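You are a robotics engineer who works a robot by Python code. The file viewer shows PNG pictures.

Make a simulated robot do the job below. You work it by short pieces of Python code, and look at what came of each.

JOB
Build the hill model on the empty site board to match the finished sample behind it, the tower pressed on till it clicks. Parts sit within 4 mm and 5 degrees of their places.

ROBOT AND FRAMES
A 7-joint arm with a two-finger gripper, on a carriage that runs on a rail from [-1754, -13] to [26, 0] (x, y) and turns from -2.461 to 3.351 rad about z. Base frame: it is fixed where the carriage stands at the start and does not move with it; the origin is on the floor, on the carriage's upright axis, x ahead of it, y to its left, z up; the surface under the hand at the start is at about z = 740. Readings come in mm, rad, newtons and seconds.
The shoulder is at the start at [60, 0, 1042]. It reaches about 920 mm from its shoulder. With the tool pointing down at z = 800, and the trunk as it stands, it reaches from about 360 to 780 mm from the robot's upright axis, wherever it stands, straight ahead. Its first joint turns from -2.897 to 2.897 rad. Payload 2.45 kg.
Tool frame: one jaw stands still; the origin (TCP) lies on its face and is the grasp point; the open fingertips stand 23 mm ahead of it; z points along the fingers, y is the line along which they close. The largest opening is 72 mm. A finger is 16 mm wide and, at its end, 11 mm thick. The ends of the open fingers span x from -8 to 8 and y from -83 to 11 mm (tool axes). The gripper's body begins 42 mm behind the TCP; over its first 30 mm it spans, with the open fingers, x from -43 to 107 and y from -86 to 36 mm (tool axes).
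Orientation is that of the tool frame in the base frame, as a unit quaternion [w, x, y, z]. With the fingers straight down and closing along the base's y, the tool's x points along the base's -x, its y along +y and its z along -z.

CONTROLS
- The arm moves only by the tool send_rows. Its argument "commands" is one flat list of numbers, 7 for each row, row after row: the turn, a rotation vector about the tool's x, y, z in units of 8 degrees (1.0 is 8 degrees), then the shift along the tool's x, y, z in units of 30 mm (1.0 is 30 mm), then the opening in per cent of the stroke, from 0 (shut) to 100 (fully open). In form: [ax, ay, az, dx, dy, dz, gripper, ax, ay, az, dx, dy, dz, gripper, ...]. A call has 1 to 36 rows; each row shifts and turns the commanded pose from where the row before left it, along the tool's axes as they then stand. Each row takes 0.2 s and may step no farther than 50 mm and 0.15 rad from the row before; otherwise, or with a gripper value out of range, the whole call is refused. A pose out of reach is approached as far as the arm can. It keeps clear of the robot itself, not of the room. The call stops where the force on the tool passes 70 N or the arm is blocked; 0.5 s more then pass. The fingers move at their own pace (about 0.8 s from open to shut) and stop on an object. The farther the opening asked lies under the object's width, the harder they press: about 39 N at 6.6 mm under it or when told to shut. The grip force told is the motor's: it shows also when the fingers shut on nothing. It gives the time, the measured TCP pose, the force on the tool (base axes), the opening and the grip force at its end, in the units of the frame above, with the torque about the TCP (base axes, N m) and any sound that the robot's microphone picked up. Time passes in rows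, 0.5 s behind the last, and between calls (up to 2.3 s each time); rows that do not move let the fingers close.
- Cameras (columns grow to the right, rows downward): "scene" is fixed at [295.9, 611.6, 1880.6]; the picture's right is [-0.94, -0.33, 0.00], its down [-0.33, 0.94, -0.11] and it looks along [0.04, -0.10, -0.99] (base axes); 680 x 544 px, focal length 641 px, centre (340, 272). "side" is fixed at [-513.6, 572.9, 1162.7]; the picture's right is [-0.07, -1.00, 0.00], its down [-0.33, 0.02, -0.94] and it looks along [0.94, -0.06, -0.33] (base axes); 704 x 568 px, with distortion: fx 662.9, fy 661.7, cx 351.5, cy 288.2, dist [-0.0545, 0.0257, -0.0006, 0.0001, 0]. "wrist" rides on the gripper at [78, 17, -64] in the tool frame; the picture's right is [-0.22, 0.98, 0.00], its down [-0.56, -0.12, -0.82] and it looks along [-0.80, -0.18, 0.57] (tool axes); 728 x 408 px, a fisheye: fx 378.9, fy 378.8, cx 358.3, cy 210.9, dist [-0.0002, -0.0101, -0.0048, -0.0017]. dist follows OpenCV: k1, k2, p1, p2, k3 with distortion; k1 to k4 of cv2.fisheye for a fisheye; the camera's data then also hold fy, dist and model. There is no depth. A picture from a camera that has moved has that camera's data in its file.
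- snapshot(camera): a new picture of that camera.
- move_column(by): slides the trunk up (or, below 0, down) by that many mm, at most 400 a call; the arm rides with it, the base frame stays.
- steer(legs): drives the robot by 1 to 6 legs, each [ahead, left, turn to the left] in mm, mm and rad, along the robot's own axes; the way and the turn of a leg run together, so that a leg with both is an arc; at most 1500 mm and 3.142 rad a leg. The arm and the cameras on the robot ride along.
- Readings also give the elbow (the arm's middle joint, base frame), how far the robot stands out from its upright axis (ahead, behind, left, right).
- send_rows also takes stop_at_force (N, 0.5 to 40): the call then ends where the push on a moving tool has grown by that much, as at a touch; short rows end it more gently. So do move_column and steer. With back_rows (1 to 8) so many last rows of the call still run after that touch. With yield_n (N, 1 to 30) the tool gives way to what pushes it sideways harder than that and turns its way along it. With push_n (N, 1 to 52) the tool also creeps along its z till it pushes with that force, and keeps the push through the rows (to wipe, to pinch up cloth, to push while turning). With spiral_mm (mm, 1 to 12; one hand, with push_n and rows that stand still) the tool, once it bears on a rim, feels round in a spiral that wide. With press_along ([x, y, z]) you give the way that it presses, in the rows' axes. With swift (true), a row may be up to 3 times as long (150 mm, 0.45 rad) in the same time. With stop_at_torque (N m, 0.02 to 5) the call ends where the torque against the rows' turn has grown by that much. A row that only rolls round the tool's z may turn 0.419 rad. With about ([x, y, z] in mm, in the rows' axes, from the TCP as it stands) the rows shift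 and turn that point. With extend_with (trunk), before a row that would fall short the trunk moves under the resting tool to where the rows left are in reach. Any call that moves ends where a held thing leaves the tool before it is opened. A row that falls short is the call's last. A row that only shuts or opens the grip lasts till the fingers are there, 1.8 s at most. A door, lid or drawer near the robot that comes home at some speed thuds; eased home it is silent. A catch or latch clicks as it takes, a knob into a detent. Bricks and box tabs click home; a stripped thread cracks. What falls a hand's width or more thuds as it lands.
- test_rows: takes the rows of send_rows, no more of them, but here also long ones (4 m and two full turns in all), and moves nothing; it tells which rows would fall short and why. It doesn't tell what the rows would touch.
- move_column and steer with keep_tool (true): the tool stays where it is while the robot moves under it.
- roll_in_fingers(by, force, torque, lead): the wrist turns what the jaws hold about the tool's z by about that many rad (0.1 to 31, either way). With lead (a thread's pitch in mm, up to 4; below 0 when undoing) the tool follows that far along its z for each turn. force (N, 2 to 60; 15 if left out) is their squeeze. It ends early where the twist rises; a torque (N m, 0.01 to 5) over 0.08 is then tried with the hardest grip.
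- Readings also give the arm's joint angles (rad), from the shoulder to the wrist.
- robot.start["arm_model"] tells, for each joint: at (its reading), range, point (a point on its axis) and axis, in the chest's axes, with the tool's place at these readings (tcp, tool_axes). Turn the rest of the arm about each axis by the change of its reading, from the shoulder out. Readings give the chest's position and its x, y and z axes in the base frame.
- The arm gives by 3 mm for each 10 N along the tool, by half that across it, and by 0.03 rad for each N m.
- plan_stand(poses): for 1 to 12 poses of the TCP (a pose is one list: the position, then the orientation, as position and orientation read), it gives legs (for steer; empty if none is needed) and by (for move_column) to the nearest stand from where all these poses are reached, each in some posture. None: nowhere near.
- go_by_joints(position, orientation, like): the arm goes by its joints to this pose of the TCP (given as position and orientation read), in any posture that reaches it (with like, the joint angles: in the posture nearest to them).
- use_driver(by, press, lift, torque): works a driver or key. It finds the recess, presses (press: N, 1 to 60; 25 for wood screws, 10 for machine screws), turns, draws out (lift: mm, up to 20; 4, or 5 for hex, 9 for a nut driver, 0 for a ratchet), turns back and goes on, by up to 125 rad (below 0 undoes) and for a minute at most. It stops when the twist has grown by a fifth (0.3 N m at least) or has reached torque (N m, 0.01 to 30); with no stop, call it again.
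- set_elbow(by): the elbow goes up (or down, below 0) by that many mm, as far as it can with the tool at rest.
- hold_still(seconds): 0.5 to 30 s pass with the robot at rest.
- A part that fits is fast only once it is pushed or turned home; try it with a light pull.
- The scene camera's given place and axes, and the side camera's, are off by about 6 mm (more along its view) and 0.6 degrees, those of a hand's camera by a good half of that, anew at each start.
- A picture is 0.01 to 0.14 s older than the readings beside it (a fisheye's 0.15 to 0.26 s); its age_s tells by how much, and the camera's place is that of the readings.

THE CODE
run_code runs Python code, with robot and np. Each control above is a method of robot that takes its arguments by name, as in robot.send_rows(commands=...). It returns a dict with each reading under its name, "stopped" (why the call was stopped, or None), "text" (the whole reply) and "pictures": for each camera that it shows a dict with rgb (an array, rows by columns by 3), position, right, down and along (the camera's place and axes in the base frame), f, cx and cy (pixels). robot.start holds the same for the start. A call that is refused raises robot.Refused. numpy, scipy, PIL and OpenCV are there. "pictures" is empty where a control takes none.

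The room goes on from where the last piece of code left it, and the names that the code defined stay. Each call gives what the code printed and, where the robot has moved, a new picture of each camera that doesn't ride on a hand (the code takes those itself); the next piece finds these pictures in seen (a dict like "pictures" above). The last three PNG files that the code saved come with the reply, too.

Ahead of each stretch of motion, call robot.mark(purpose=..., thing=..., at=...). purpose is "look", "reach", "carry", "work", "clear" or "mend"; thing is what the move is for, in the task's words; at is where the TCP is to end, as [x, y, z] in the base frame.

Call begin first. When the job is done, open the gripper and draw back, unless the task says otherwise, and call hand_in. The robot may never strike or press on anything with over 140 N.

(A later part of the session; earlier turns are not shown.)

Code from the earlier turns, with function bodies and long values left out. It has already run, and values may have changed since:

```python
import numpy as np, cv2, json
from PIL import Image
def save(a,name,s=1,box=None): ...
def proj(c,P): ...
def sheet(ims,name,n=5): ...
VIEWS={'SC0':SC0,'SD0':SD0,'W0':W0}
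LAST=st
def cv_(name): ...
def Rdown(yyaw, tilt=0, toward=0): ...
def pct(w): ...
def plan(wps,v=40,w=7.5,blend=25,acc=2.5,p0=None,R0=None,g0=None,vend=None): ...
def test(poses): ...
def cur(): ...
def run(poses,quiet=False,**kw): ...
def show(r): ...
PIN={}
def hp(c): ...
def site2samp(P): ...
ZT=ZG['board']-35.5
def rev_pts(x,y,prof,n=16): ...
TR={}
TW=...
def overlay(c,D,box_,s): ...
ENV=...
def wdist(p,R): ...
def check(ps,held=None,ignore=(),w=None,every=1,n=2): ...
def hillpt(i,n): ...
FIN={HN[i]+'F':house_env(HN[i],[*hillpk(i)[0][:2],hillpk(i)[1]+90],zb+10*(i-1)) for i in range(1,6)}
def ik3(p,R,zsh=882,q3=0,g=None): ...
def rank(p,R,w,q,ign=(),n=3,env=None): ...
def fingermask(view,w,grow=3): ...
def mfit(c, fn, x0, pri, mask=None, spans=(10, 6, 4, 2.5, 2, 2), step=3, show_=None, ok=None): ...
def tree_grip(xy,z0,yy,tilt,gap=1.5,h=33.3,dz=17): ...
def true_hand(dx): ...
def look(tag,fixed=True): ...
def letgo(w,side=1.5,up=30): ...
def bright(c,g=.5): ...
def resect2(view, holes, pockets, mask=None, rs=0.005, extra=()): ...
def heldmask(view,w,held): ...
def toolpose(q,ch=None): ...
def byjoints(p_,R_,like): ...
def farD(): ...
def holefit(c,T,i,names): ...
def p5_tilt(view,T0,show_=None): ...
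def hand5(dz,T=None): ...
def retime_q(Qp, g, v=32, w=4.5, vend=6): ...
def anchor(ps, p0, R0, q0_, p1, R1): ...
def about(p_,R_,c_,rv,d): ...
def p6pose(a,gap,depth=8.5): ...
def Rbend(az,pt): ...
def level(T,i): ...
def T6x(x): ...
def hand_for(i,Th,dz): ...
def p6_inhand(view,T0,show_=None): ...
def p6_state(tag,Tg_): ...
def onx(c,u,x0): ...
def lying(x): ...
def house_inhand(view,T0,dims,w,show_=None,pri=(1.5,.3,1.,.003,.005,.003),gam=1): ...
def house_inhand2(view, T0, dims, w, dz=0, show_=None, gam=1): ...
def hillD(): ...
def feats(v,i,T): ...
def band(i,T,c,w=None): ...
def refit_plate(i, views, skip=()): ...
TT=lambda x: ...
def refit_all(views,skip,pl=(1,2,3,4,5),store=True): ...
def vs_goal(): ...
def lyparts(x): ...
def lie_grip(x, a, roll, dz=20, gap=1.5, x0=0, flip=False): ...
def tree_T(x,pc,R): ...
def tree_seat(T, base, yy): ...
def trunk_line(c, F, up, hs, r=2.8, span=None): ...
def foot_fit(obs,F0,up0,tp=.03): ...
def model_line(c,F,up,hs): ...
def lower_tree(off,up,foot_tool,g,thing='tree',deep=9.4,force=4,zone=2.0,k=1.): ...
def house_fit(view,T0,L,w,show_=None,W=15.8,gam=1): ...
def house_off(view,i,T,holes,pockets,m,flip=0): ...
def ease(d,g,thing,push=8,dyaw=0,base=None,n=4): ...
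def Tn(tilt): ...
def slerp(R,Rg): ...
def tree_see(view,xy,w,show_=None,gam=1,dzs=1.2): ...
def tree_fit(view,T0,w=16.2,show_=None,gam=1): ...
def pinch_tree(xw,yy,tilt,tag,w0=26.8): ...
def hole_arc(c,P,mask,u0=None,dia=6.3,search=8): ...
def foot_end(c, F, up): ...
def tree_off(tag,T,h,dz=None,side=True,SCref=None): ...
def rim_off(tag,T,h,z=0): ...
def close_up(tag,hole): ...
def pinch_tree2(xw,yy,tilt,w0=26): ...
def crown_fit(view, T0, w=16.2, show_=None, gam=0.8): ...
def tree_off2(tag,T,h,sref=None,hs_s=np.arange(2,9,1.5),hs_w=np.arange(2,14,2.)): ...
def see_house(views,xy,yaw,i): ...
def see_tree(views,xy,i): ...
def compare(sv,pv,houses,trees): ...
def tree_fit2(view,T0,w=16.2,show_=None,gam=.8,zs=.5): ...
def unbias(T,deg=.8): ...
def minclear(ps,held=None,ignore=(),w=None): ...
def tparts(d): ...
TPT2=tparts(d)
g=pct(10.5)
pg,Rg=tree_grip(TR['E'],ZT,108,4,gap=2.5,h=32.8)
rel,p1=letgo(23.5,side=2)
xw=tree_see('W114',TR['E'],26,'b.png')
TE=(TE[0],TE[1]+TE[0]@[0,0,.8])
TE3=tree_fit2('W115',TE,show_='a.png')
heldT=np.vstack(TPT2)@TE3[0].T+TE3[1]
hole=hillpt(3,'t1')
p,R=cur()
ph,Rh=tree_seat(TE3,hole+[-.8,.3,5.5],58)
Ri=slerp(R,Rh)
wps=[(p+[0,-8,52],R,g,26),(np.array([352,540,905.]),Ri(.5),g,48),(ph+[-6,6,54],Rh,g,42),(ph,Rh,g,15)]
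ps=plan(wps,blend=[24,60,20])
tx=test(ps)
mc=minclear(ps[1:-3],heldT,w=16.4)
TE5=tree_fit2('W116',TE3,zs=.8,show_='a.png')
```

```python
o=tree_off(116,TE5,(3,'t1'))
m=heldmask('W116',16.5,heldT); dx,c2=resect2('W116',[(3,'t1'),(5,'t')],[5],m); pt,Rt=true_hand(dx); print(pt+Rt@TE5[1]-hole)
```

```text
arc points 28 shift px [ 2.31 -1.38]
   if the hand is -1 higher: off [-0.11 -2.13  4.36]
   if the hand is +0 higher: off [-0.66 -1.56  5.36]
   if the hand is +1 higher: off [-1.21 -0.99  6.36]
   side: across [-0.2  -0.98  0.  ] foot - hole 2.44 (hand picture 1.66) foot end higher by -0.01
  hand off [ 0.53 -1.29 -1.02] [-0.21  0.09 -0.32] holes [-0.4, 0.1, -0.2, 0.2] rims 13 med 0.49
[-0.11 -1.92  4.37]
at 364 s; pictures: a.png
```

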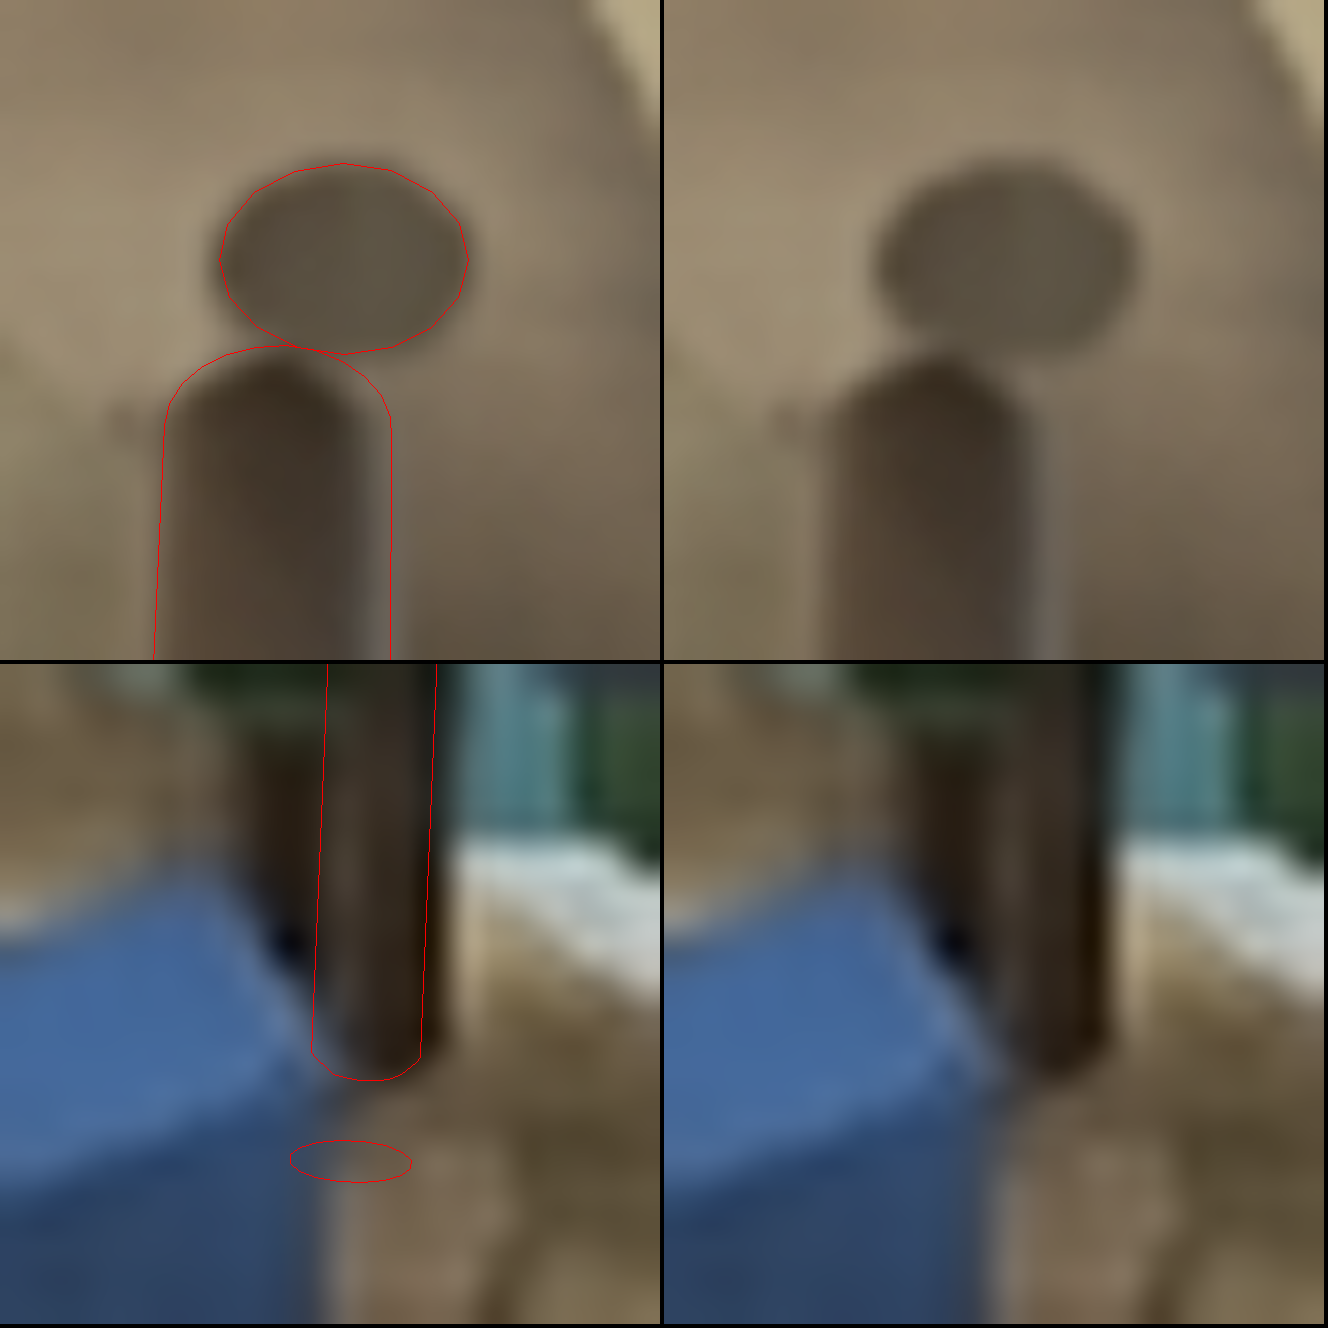

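```python
r=lower_tree([-.1,-2.0,4.7],np.array([0,0,1.]),TE5[1],g,force=7)
r=look(117); show(r); p,R=cur(); print(p+R@TE5[1]-hole); close_up(117,hole)
```

```text
t 366.2 p [436.8 391.2 846.9] z_ax [0.054, -0.036, -0.998] y_yaw 57.95 F [-0.2, -0.3, -0.2] T [0.04, -0.05, 0.0] w 16.5 g 25.1 stop None
   q [-0.634, 0.916, -1.258, 1.758, 0.513, 1.367, 0.171] chest z 883.1 {}
   rows 8 err [-1.24 -1.33  0.7 ] [ 0.36 -0.06 -0.07]
   short by 0.6997914930522029
t 366.7 p [436.8 391.4 846.9] z_ax [0.055, -0.039, -0.998] y_yaw 58.06 F [-1.2, 0.3, 0.2] T [0.01, 0.01, 0.03] w 16.5 g 25.8 stop None
   q [-0.634, 0.918, -1.26, 1.758, 0.513, 1.367, 0.171] chest z 883.1 {'mean force': [-0.02, -0.16, -0.12]}
[-0.75  1.26 -8.56]
at 367 s; pictures: scene, side, a.png
```

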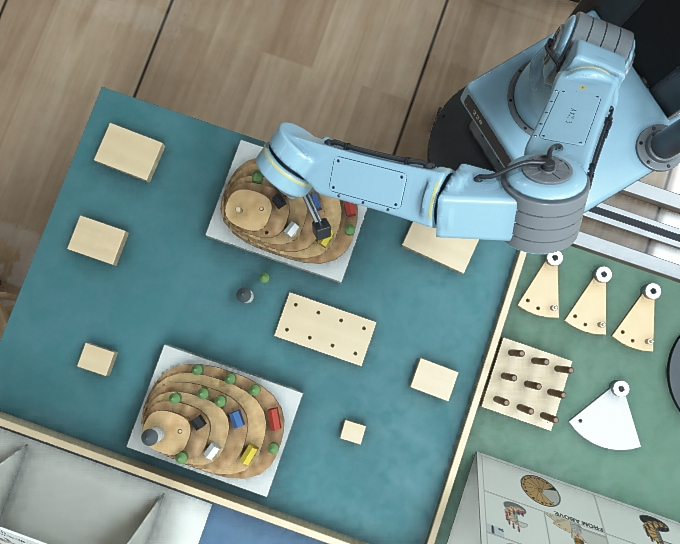

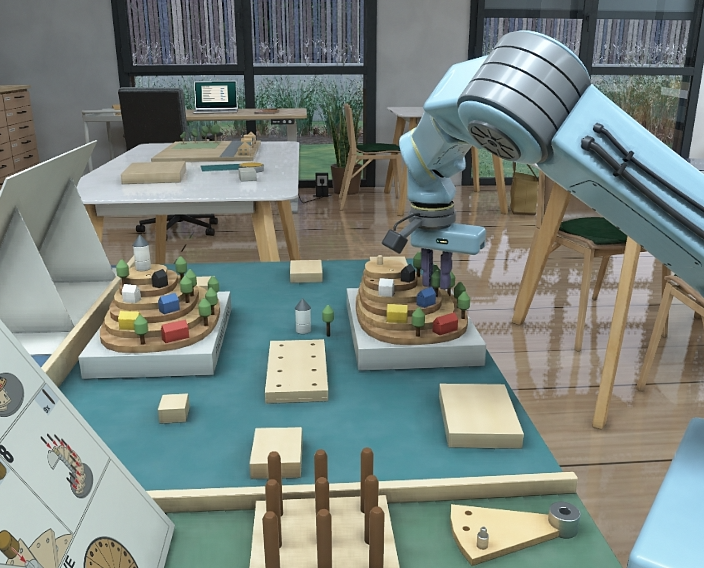

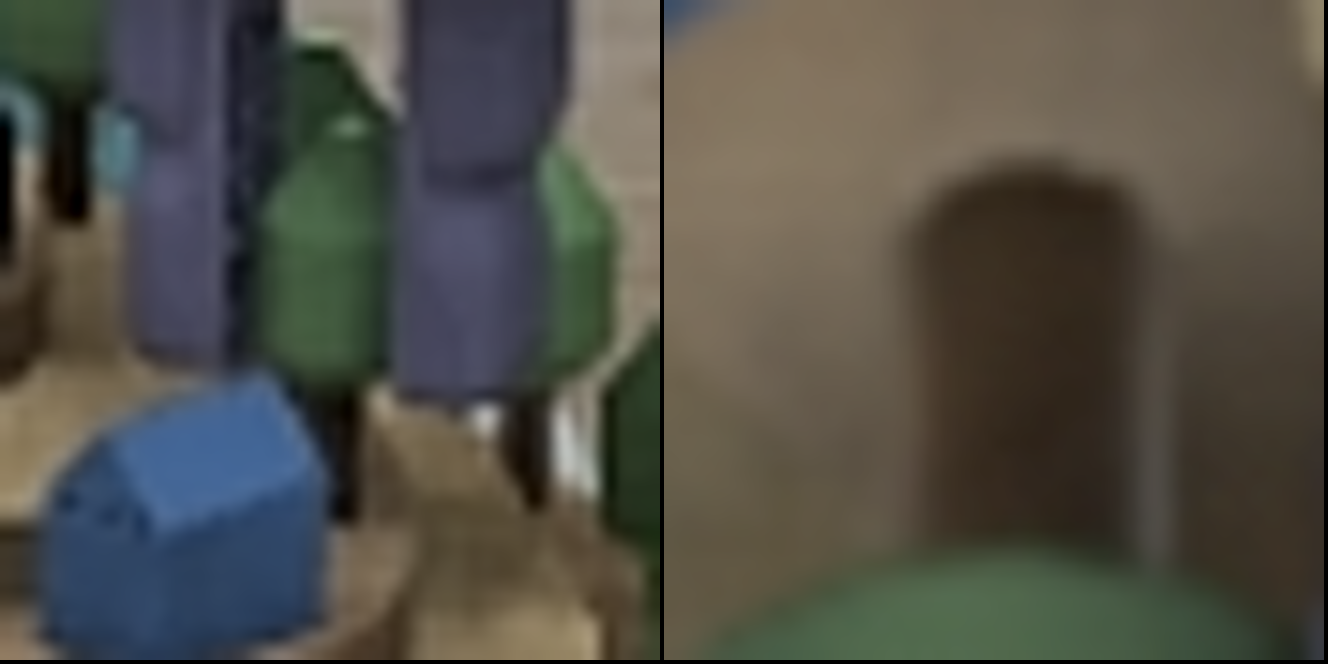

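```python
ENV['p3t1']=FIN['p3t1']
for yy in(-20,-10,0,10,20,30,150,165,180):
    p_,R_=tree_grip(TR['F'],ZT,yy,0,gap=2.5,h=32.8); qq,e=ik3(p_,R_,883,-1.2); p2,R2=tree_seat(Tn(0),hillpt(5,'t')-[0,0,10],yy)
    print(yy,qq.round(2),rank(p_,R_,26,qq,('tF','table'),2),rank(p2+R2[:,1]*2,R2,23,None,('h5',),2))
```

```text
-20 [-0.53  1.2  -1.2   1.23  0.59  1.64  1.73] [(16.1, 'dark', 'h5'), (21.9, 'dark', 'h4')] [(7.3, 'fix', 'h6'), (12.5, 'mov', 'whiteF')]
-10 [-0.53  1.2  -1.2   1.22  0.59  1.65  1.56] [(16.6, 'dark', 'h5'), (21.3, 'dark', 'h6')] [(7.3, 'fix', 'h6'), (8.7, 'mov', 'whiteF')]
0 [-0.52  1.2  -1.2   1.21  0.59  1.65  1.39] [(18.4, 'fix', 'tower'), (19.3, 'dark', 'h5')] [(7.3, 'fix', 'h6'), (8.0, 'mov', 'whiteF')]
10 [-0.52  1.21 -1.2   1.2   0.59  1.65  1.22] [(14.4, 'fix', 'tower'), (22.2, 'mov', 'rack')] [(7.3, 'fix', 'h6'), (8.5, 'mov', 'whiteF')]
20 [-0.52  1.21 -1.2   1.2   0.59  1.66  1.05] [(10.9, 'fix', 'tower'), (20.3, 'mov', 'site')] [(7.3, 'fix', 'h6'), (8.4, 'mov', 'whiteF')]
30 [-0.52  1.21 -1.2   1.19  0.59  1.66  0.87] [(8.4, 'fix', 'tower'), (16.7, 'mov', 'site')] [(7.3, 'fix', 'h6'), (7.6, 'mov', 'whiteF')]
150 [-0.57  1.19 -1.2   1.25  0.6   1.63 -1.21] [(7.5, 'body', 'h5'), (7.5, 'body', 'h6')] [(7.3, 'mov', 'h6'), (11.9, 'mov', 'pinS')]
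165 [-0.57  1.19 -1.2   1.27  0.6   1.63 -1.48] [(18.3, 'cam', 'whiteF'), (21.7, 'body', 'h5')] [(7.3, 'mov', 'h6'), (10.8, 'fix', 'whiteF')]
180 [-0.58  1.18 -1.2   1.28  0.6   1.62 -1.75] [(6.2, 'cam', 'whiteF'), (18.4, 'mov', 'tower')] [(7.3, 'mov', 'h6'), (10.0, 'fix', 'whiteF')]
at 367 s; pictures: none, as the robot has not moved
```

```python
pg,Rg=tree_grip(TR['F'],ZT,3,0,gap=2.5,h=32.8)
p,R=cur(); rel,p1=letgo(22.5,side=1.8); Ri=slerp(R,Rg)
wps=[(p1+[0,0,48],R,pct(22.5),22),(np.array([448,490,897.]),Ri(.6),pct(26),36),(pg+[0,-2,80],Rg,pct(26),32),(pg+[0,0,20],Rg,pct(26),22)]
ps=plan(wps,p0=p1,R0=R,g0=pct(22.5),blend=[14,35,26]); check(rel+ps,n=2); tx=test(rel+ps); print(tx)
mc=minclear(ps[2:-2],ignore=('p3t1','tF')); print(mc); assert mc>14 and tx.startswith('every')
robot.mark(purpose='clear',thing='tree',at=p1.tolist()); r=run(rel,quiet=True)
robot.mark(purpose='reach',thing='tree',at=pg.tolist()); r=run(ps)
look(118); xw=tree_see('W118',TR['F'],26,'b.png'); print(xw[:2]-TR['F'][:2]); save(VIEWS['W118']['rgb'],'a.png',1.5)
```

```text
0 [438. 393. 846.] d 530 [-0.63  0.92 -1.26  1.75  0.51  1.37  0.17  0.  ] [(0.5, 'fix', 'p3t1'), (0.9, 'mov', 'p3t1')]
1 [439. 394. 846.] d 531 [-0.63  0.92 -1.26  1.75  0.51  1.37  0.17  0.  ] [(1.7, 'fix', 'p3t1'), (3.1, 'mov', 'p3t1')]
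2 [439. 394. 857.] d 534 [-0.64  0.9  -1.27  1.74  0.48  1.39  0.18  0.  ] [(1.8, 'fix', 'p3t1'), (3.1, 'mov', 'p3t1')]
3 [439. 394. 878.] d 541 [-0.64  0.88 -1.29  1.71  0.43  1.44  0.19  0.  ] [(11.7, 'fix', 'p3t1'), (12.8, 'mov', 'p3t1')]
4 [439. 398. 893.] d 549 [-0.64  0.87 -1.3   1.68  0.39  1.48  0.22  0.  ] [(24.2, 'mov', 'p3t1'), (26.1, 'fix', 'p3t1')]
5 [441. 416. 895.] d 564 [-0.64  0.9  -1.32  1.62  0.4   1.55  0.32  0.  ] [(21.6, 'fix', 'blackF'), (26.2, 'mov', 'p3t1')]
6 [443. 438. 896.] d 580 [-0.63  0.95 -1.33  1.54  0.41  1.63  0.45  0.  ] [(22.5, 'fix', 'blackF'), (29.7, 'mov', 'blackF')]
7 [445. 459. 896.] d 597 [-0.62  0.99 -1.35  1.47  0.41  1.71  0.57  0.  ] [(27.7, 'fix', 'blackF'), (31.0, 'mov', 'blackF')]
8 [447. 480. 896.] d 614 [-0.6   1.04 -1.37  1.38  0.43  1.78  0.7   0.  ] [(32.2, 'mov', 'whiteF'), (36.4, 'fix', 'whiteF')]
9 [449. 500. 891.] d 628 [-0.58  1.08 -1.38  1.31  0.45  1.84  0.83  0.  ] [(28.8, 'mov', 'whiteF'), (37.4, 'fix', 'h6')]
10 [452. 520. 883.] d 641 [-0.57  1.13 -1.4   1.24  0.48  1.9   0.97  0.  ] [(34.5, 'mov', 'whiteF'), (40.7, 'fix', 'h6')]
11 [454. 539. 873.] d 654 [-0.55  1.18 -1.42  1.17  0.52  1.94  1.1   0.  ] []
12 [455. 547. 859.] d 657 [-0.54  1.22 -1.43  1.15  0.56  1.95  1.17  0.  ] [(44.8, 'fix', 'tF')]
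13 [456. 550. 840.] d 654 [-0.54  1.25 -1.43  1.16  0.6   1.92  1.18  0.  ] [(26.0, 'fix', 'tF'), (28.0, 'fix', 'tower')]
14 [456. 550. 819.] d 651 [-0.55  1.28 -1.43  1.18  0.64  1.89  1.19  0.  ] [(9.1, 'fix', 'tF'), (14.1, 'mov', 'tF')]
15 [456. 551. 810.] d 650 [-0.55  1.29 -1.43  1.19  0.66  1.87  1.19  0.  ] [(4.1, 'fix', 'tF'), (7.9, 'mov', 'tF')]
every row is in reach
21.6
t 371.0 p [456.6 550.8 809.9] z_ax [-0.003, -0.0, -1.0] y_yaw 2.92 F [-0.2, 0.2, -0.3] T [0.0, -0.04, -0.02] w 25.7 g 0.1 stop None
   q [-0.55, 1.307, -1.44, 1.189, 0.675, 1.887, 1.178] chest z 884.5 {}
   rows 14 err [ 0.91 -0.    0.05] [-0.    0.16 -0.08]
  fit [444.09 550.07  -0.46] n 80 med res 0.16 px
[-1.36 -0.2 ]
at 372 s; pictures: scene, side, b.png, a.png
```

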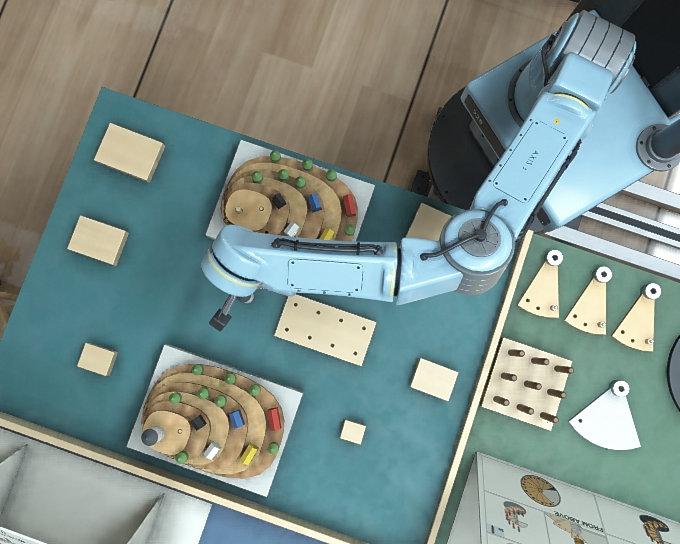

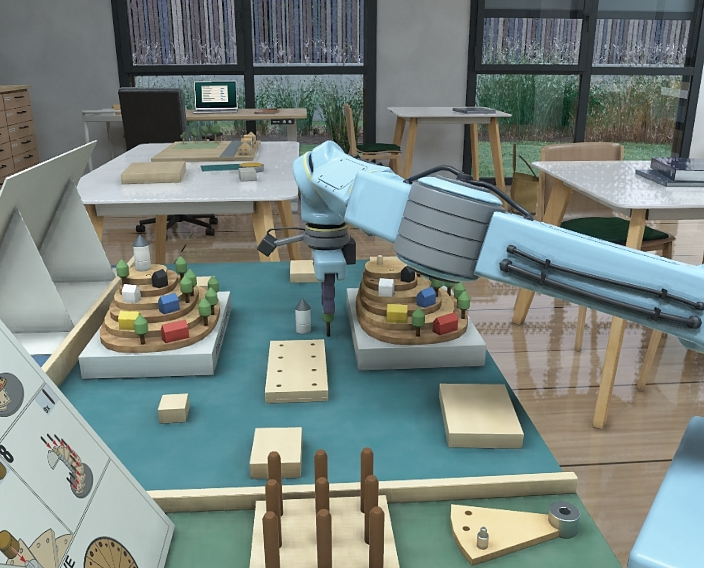

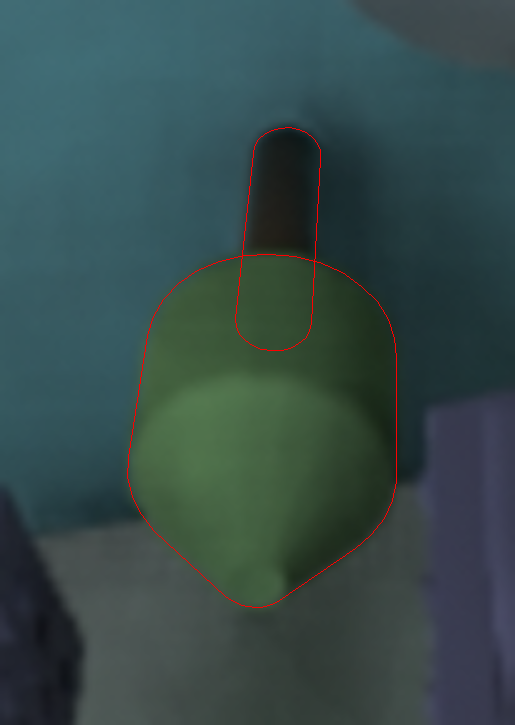

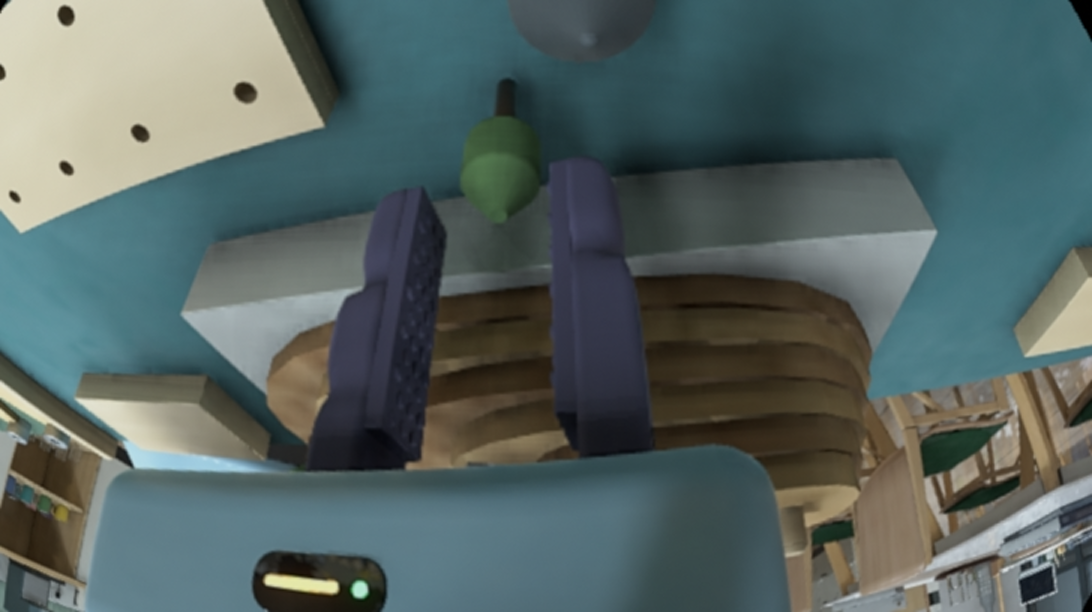

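```python
pgx,Rgx=tree_grip(xw,ZT+xw[2],3,0,gap=1.6,h=32.8); print(rank(pgx,Rgx,24,np.array(LAST['joint angles'])+[0,.03,0,0,0,0,0],('tF','table'),4))
TF=pinch_tree2(xw,3,0); ENV.pop('tF',None); r=look(119); TF=(TF[0],TF[1]+TF[0]@[0,0,.8]); TF3=tree_fit2('W119',TF)
heldT=np.vstack(TPT2)@TF3[0].T+TF3[1]
hole=hillpt(5,'t'); p,R=cur(); ph,Rh=tree_seat(TF3,hole+[-.3,.6,5.5],5); Ri=slerp(R,Rh)
wps=[(np.array([p[0]+3,p[1]-4,885.]),Ri(.4),g,32),(ph+[-1,8,22],Rh,g,26),(ph,Rh,g,12)]
ps=plan(wps,blend=[30,12]); check(ps,held=heldT,w=16.4,n=3); tx=test(ps); mc=minclear(ps[1:-2],heldT,w=16.4); print(tx,mc); assert mc>10 and tx.startswith('every')
robot.mark(purpose='carry',thing='tree',at=(ph-[0,0,15]).tolist()); r=run(ps)
look(120); TF5=tree_fit2('W120',TF3,zs=.8,show_='b.png')
off=tree_off2(120,TF5,(5,'t'),hs_s=np.arange(2,12,2.))
```

```text
[(17.4, 'fix', 'tower'), (20.1, 'dark', 'h5'), (22.3, 'mov', 'rack'), (23.6, 'dark', 'h6')]
t 373.9 p [451.8 550.3 788.5] z_ax [-0.003, -0.0, -1.0] y_yaw 3.08 F [0.1, 0.1, 0.4] T [0.0, 0.0, -0.04] w 15.8 g 38.9 stop None
   q [-0.565, 1.333, -1.431, 1.22, 0.716, 1.848, 1.183] chest z 884.5 {}
   rows 7 err [-0.33 -0.19 -0.88] [-0.    0.16  0.08]
  fit [-1.53  0.37  1.33  0.03  0.01] n 54 med res 0.42 px
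  foot in tool [-1.2  -8.83 50.92] was [ 0.04 -8.1  49.62] lean [1.91 0.51]
0 [452. 550. 799.] d 645 [-0.57  1.31 -1.44  1.22  0.69  1.86  1.18  0.  ] [(8.2, 'held', 'table'), (18.8, 'fix', 'tower'), (25.5, 'held', 'tower')]
1 [453. 549. 822.] d 648 [-0.56  1.28 -1.44  1.2   0.65  1.89  1.17  0.  ] [(20.3, 'fix', 'tower'), (26.2, 'held', 'tower'), (30.8, 'held', 'table')]
2 [454. 548. 853.] d 654 [-0.55  1.23 -1.45  1.16  0.58  1.94  1.17  0.  ] [(34.0, 'held', 'tower'), (40.2, 'fix', 'tower'), (40.4, 'held', 'site')]
3 [456. 540. 879.] d 656 [-0.54  1.19 -1.45  1.15  0.53  1.97  1.14  0.  ] [(43.3, 'held', 'h4'), (43.7, 'held', 'h3')]
4 [460. 523. 893.] d 649 [-0.55  1.16 -1.46  1.2   0.5   1.96  1.1   0.  ] [(34.9, 'held', 'h5'), (35.8, 'held', 'h4'), (41.5, 'held', 'h3')]
5 [464. 501. 901.] d 637 [-0.56  1.13 -1.47  1.26  0.49  1.93  1.05  0.  ] [(24.8, 'held', 'h6'), (25.4, 'held', 'h5'), (34.1, 'held', 'h4')]
6 [466. 490. 899.] d 630 [-0.56  1.13 -1.47  1.3   0.49  1.91  1.03  0.  ] [(16.8, 'held', 'h6'), (22.0, 'held', 'h5'), (25.5, 'held', 'whiteF')]
7 [467. 486. 889.] d 624 [-0.57  1.14 -1.47  1.33  0.51  1.88  1.02  0.  ] [(8.2, 'held', 'h6'), (12.5, 'held', 'h5'), (21.3, 'held', 'whiteF')]
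8 [467. 483. 882.] d 620 [-0.57  1.14 -1.47  1.35  0.53  1.87  1.01  0.  ] [(5.5, 'held', 'h5'), (5.8, 'held', 'h6'), (15.5, 'held', 'h4')]
every row is in reach 16.8
t 376.6 p [467.4 482.8 881. ] z_ax [0.037, -0.004, -0.999] y_yaw 4.95 F [0.3, -0.1, -0.5] T [0.04, -0.01, 0.0] w 15.8 g 39.0 stop None
   q [-0.571, 1.145, -1.468, 1.358, 0.536, 1.854, 1.016] chest z 884.2 {}
   rows 9 err [ 0.22 -0.24 -1.18] [ 0.11 -0.21 -0.05]
  fit [ 2.95 -0.05 -3.75 -0.03 -0.01] n 57 med res 0.46 px
  foot in tool [ 1.45 -7.75 47.19] was [-1.2  -8.83 50.92] lean [-1.97 -0.53]
   arc points 22 shift px [ 0.45 -2.03]
   side hole px [-0.12 -0.28]
   widths [2.9, 2.9, 2.8, 2.8, 2.9] [2.4, 2.4, 2.4, 2.5, 2.6, 2.6]
   trunk fit res 0.7 lean deg [-1.9  0.3]
   foot end higher by: side -1.4 hand -0.9
   off [0.53 1.88 8.09]
at 377 s; pictures: scene, side, b.png, a.png
```

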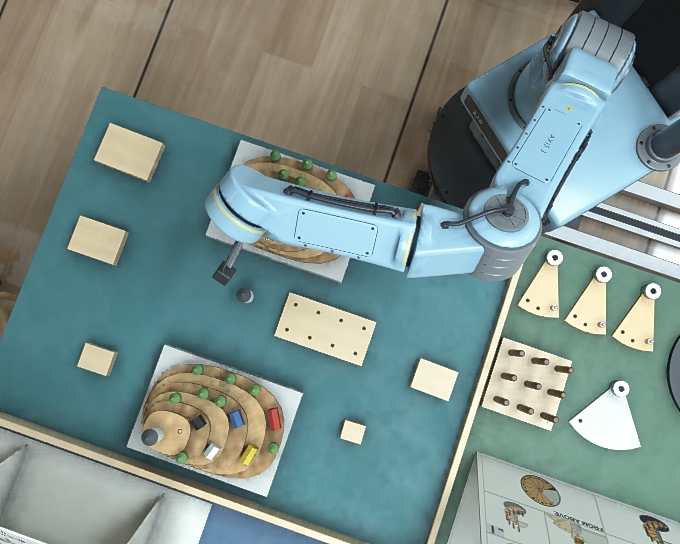

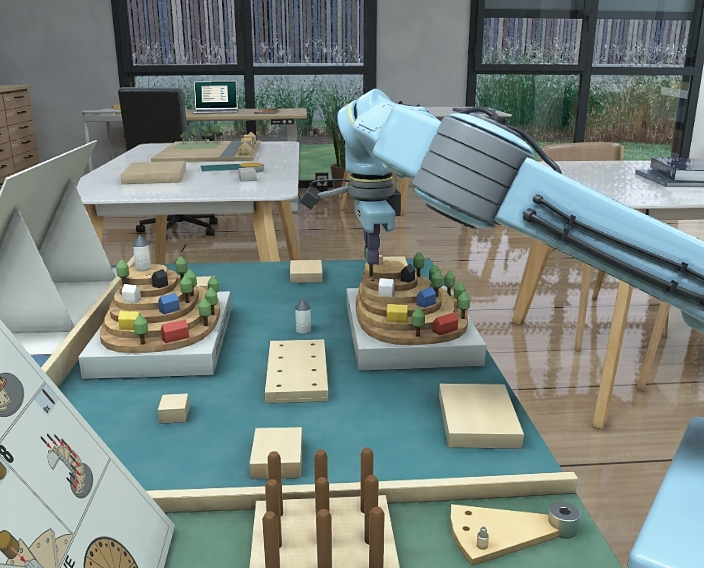

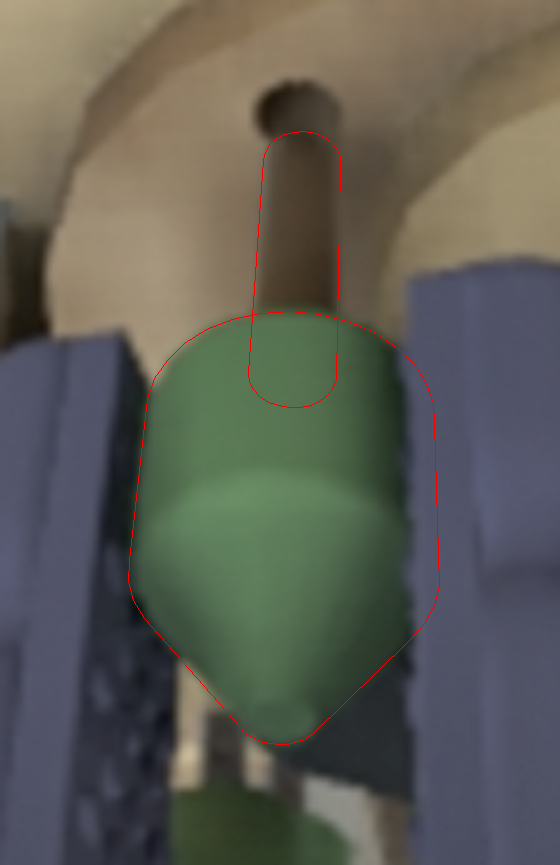

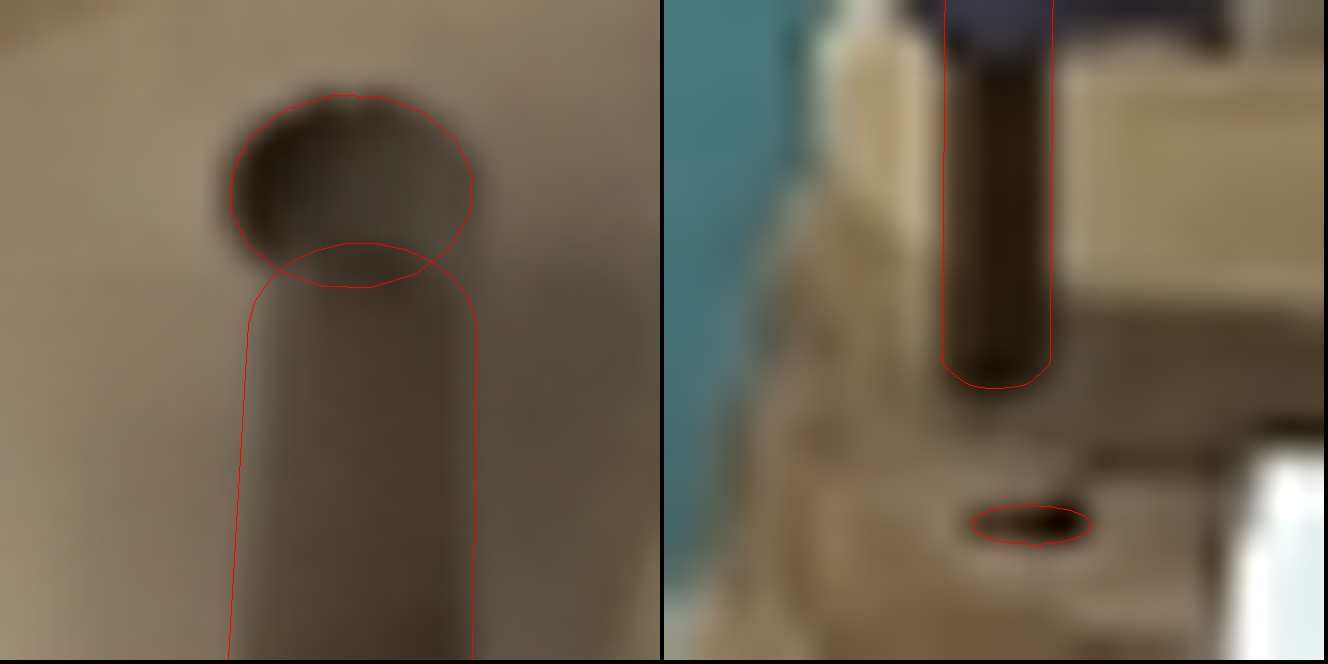

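```python
r=lower_tree([.5,1.8,7.8],np.array([-.033,.003,1.]),TF5[1]+[0,0,1],g,force=7)
r=look(121); show(r); p,R=cur(); print(p+R@TF5[1]-hole); close_up(121,hole)
```

```text
t 379.1 p [469.  481.8 865.1] z_ax [0.006, -0.003, -1.0] y_yaw 5.03 F [-0.1, -0.2, -0.4] T [-0.04, -0.02, 0.0] w 15.8 g 39.0 stop None
   q [-0.553, 1.159, -1.436, 1.363, 0.55, 1.852, 1.007] chest z 884.2 {}
   rows 8 err [0.68 0.75 0.6 ] [-0.   -0.27  0.04]
   short by 0.6033553279434045
t 379.6 p [469.  481.8 865.2] z_ax [0.006, -0.003, -1.0] y_yaw 5.03 F [-0.3, 0.7, -0.3] T [0.0, 0.02, 0.01] w 15.8 g 39.2 stop None
   q [-0.553, 1.157, -1.436, 1.363, 0.55, 1.852, 1.007] chest z 884.2 {'mean force': [0.19, 0.04, 0.27]}
[ 0.22  1.67 -8.1 ]
at 380 s; pictures: scene, side, a.png
```

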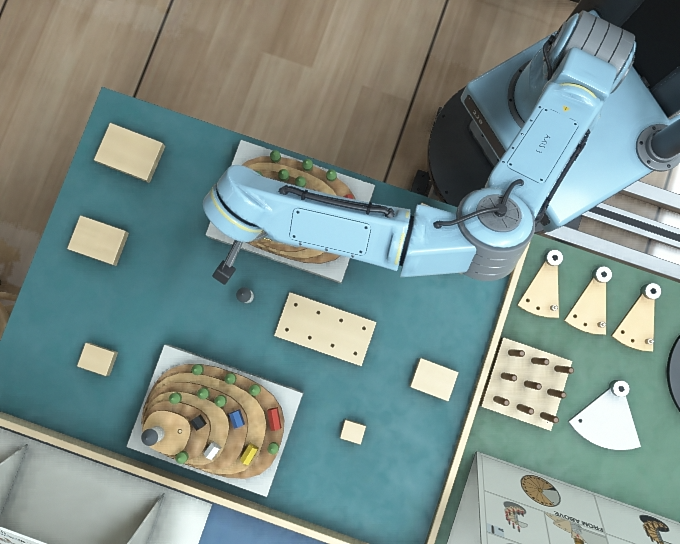

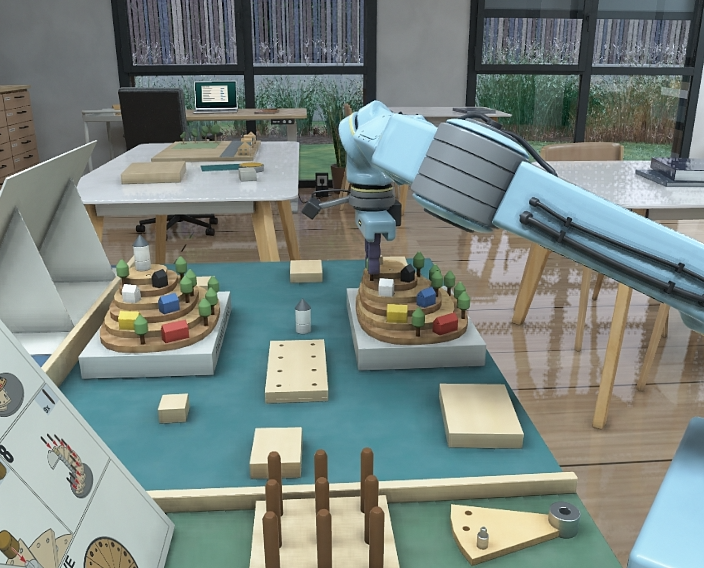

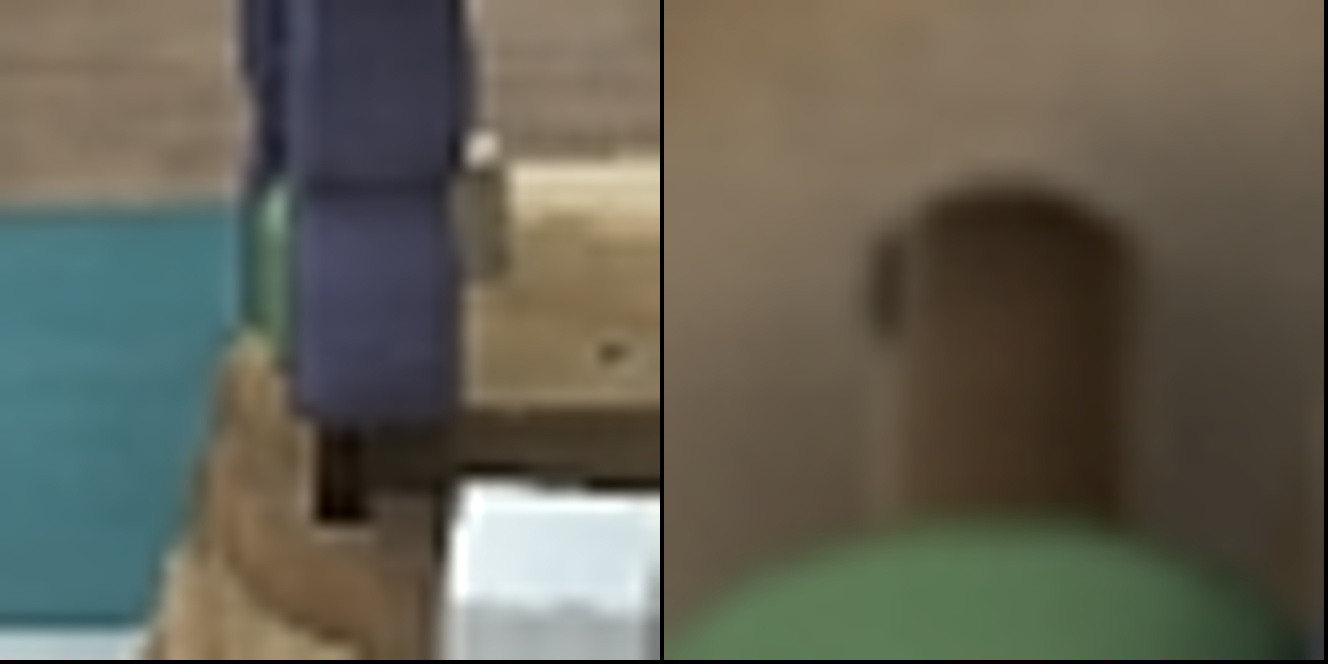

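```python
ENV['p5t']=FIN['p5t']; print(TW)
def crop_at(v,P,h,s,gam=.8):
    c=bright(cv_(v),gam); u=proj(c,P)[0].astype(int); a=cv2.copyMakeBorder(c['rgb'],h,h,h,h,cv2.BORDER_CONSTANT); u=np.clip(u,0,[c['rgb'].shape[1]-1,c['rgb'].shape[0]-1])
    return cv2.resize(a[u[1]:u[1]+2*h,u[0]:u[0]+2*h],(s,s),interpolation=cv2.INTER_CUBIC)
Pt=[TW[0],TW[1],765]; Ps=[*site2samp(np.array([*PIN['pinL'],0]))[:2],862]
ims=[crop_at(v,Pt,h,330) for v,h in(('W70',50),('W72',55),('W90',55),('W87',40),('SD121',24),('SC121',16))]+[crop_at(v,Ps,h,330) for v,h in(('W78',40),('W112',32),('W73',26),('SD121',24),('SC121',16))]+[crop_at('W116',[*PIN['pinL'],843],35,330)]
sheet(ims,'a.png',4)
```

```text
[468.27 589.73  12.4   40.18  55.89]
at 380 s; pictures: a.png
```

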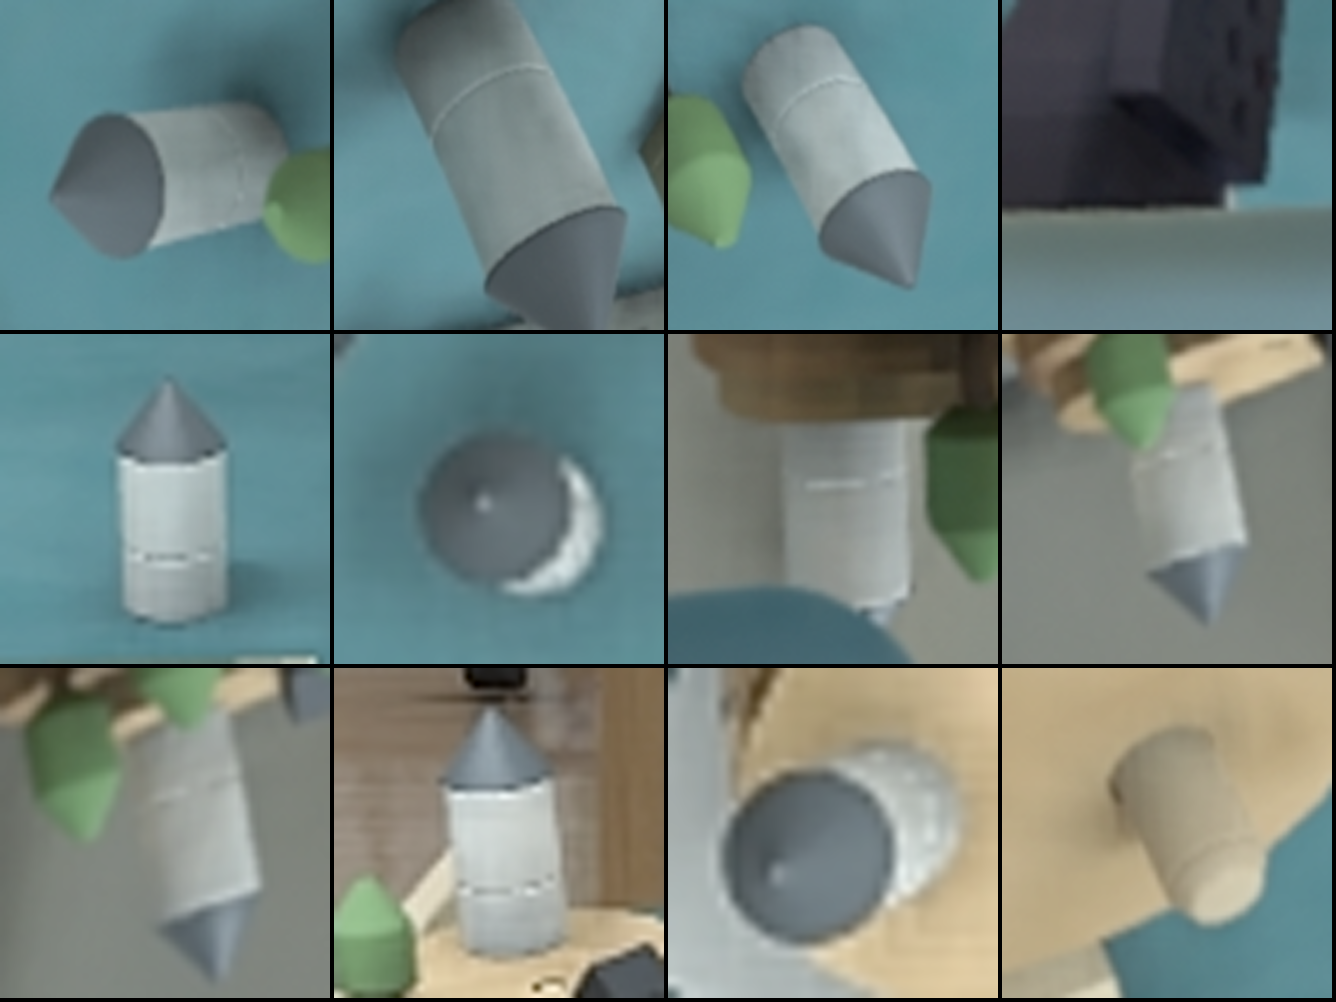

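```python
def tower_parts(r=12.4,ro=12.9): return [rev_pts(0,0,[(r,0),(r,40)],32),rev_pts(0,0,[(ro,40),(.4,56)],32)]
TWP=tower_parts()
def tower_grip(xy,z0,yy,gap,h=39): R_=Rdown(yy); return np.array([xy[0],xy[1],z0+h])+R_[:,1]*(12.7+gap-1.1),R_
pg,Rg=tower_grip(TW,ZT,8,3)
p,R=cur(); rel,p1=letgo(22.5,side=1.8); Ri=slerp(R,Rg)
wps=[(p1+[0,0,40],R,pct(22.5),22),(pg+[-2,-14,108],Rg,pct(35),34),(pg+[0,0,32],Rg,pct(35),26)]
ps=plan(wps,p0=p1,R0=R,g0=pct(22.5),blend=[14,36]); check(rel+ps,n=2); tx=test(rel+ps); print(tx)
mc=minclear(ps[2:-2],ignore=('p5t','tower')); print(mc); assert mc>14 and tx.startswith('every')
robot.mark(purpose='clear',thing='tree',at=p1.tolist()); r=run(rel,quiet=True)
robot.mark(purpose='reach',thing='tower',at=pg.tolist()); r=run(ps)
look(122); c=cv_('W122')
xw=mfit(c,lambda x:[P+[x[0],x[1],ZT+x[2]] for P in TWP],np.array([*TW[:2],0]),np.array([3,3,1.2]),fingermask('W122',35),spans=(8,5,3,2,2),show_='b.png'); print(xw[:2]-TW[:2])
```

```text
0 [469. 481. 865.] d 618 [-0.55  1.15 -1.44  1.36  0.54  1.86  1.01  0.  ] [(0.4, 'fix', 'p5t'), (1.3, 'mov', 'p5t')]
1 [470. 481. 865.] d 619 [-0.55  1.16 -1.43  1.36  0.54  1.86  1.01  0.  ] [(1.7, 'fix', 'p5t'), (3.5, 'mov', 'p5t')]
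2 [470. 481. 874.] d 622 [-0.55  1.14 -1.44  1.34  0.52  1.87  1.01  0.  ] [(1.7, 'fix', 'p5t'), (3.5, 'mov', 'p5t')]
3 [470. 481. 893.] d 628 [-0.54  1.11 -1.44  1.31  0.48  1.91  1.01  0.  ] [(8.7, 'fix', 'p5t'), (10.4, 'mov', 'p5t')]
4 [471. 492. 902.] d 638 [-0.53  1.11 -1.43  1.26  0.46  1.94  1.03  0.  ] [(15.3, 'mov', 'p5t'), (16.0, 'fix', 'p5t')]
5 [475. 521. 897.] d 659 [-0.49  1.14 -1.42  1.13  0.47  1.98  1.07  0.  ] [(28.0, 'mov', 'p5t'), (31.2, 'fix', 'p5t')]
6 [478. 551. 891.] d 681 [-0.45  1.18 -1.4   0.98  0.48  2.03  1.13  0.  ] []
7 [480. 571. 879.] d 695 [-0.41  1.22 -1.39  0.88  0.5   2.04  1.18  0.  ] []
8 [481. 582. 861.] d 699 [-0.4   1.25 -1.39  0.84  0.54  2.03  1.21  0.  ] [(42.4, 'fix', 'tower'), (43.8, 'mov', 'tower')]
9 [482. 587. 838.] d 699 [-0.4   1.29 -1.39  0.85  0.58  1.99  1.23  0.  ] [(19.5, 'fix', 'tower'), (21.5, 'mov', 'tower')]
10 [483. 590. 819.] d 698 [-0.41  1.31 -1.38  0.85  0.62  1.96  1.25  0.  ] [(1.8, 'fix', 'tower'), (8.3, 'mov', 'tower')]
11 [483. 592. 811.] d 698 [-0.41  1.33 -1.38  0.85  0.63  1.94  1.26  0.  ] [(2.2, 'fix', 'tower'), (7.9, 'mov', 'tower')]
every row is in reach
41.0
t 383.0 p [480.9 592.  810.2] z_ax [0.0, 0.0, -1.0] y_yaw 7.70 F [0.5, 0.1, 1.1] T [0.04, 0.01, -0.02] w 34.3 g 0.1 stop None
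   q [-0.403, 1.321, -1.367, 0.848, 0.623, 1.93, 1.271] chest z 882.8 {}
   rows 10 err [-1.83  0.24 -0.85] [ 0.   0.  -0.3]
  fit [466.94 588.51  -0.96] n 66 med res 0.24 px
[-1.33 -1.22]
at 384 s; pictures: scene, side, b.png
```

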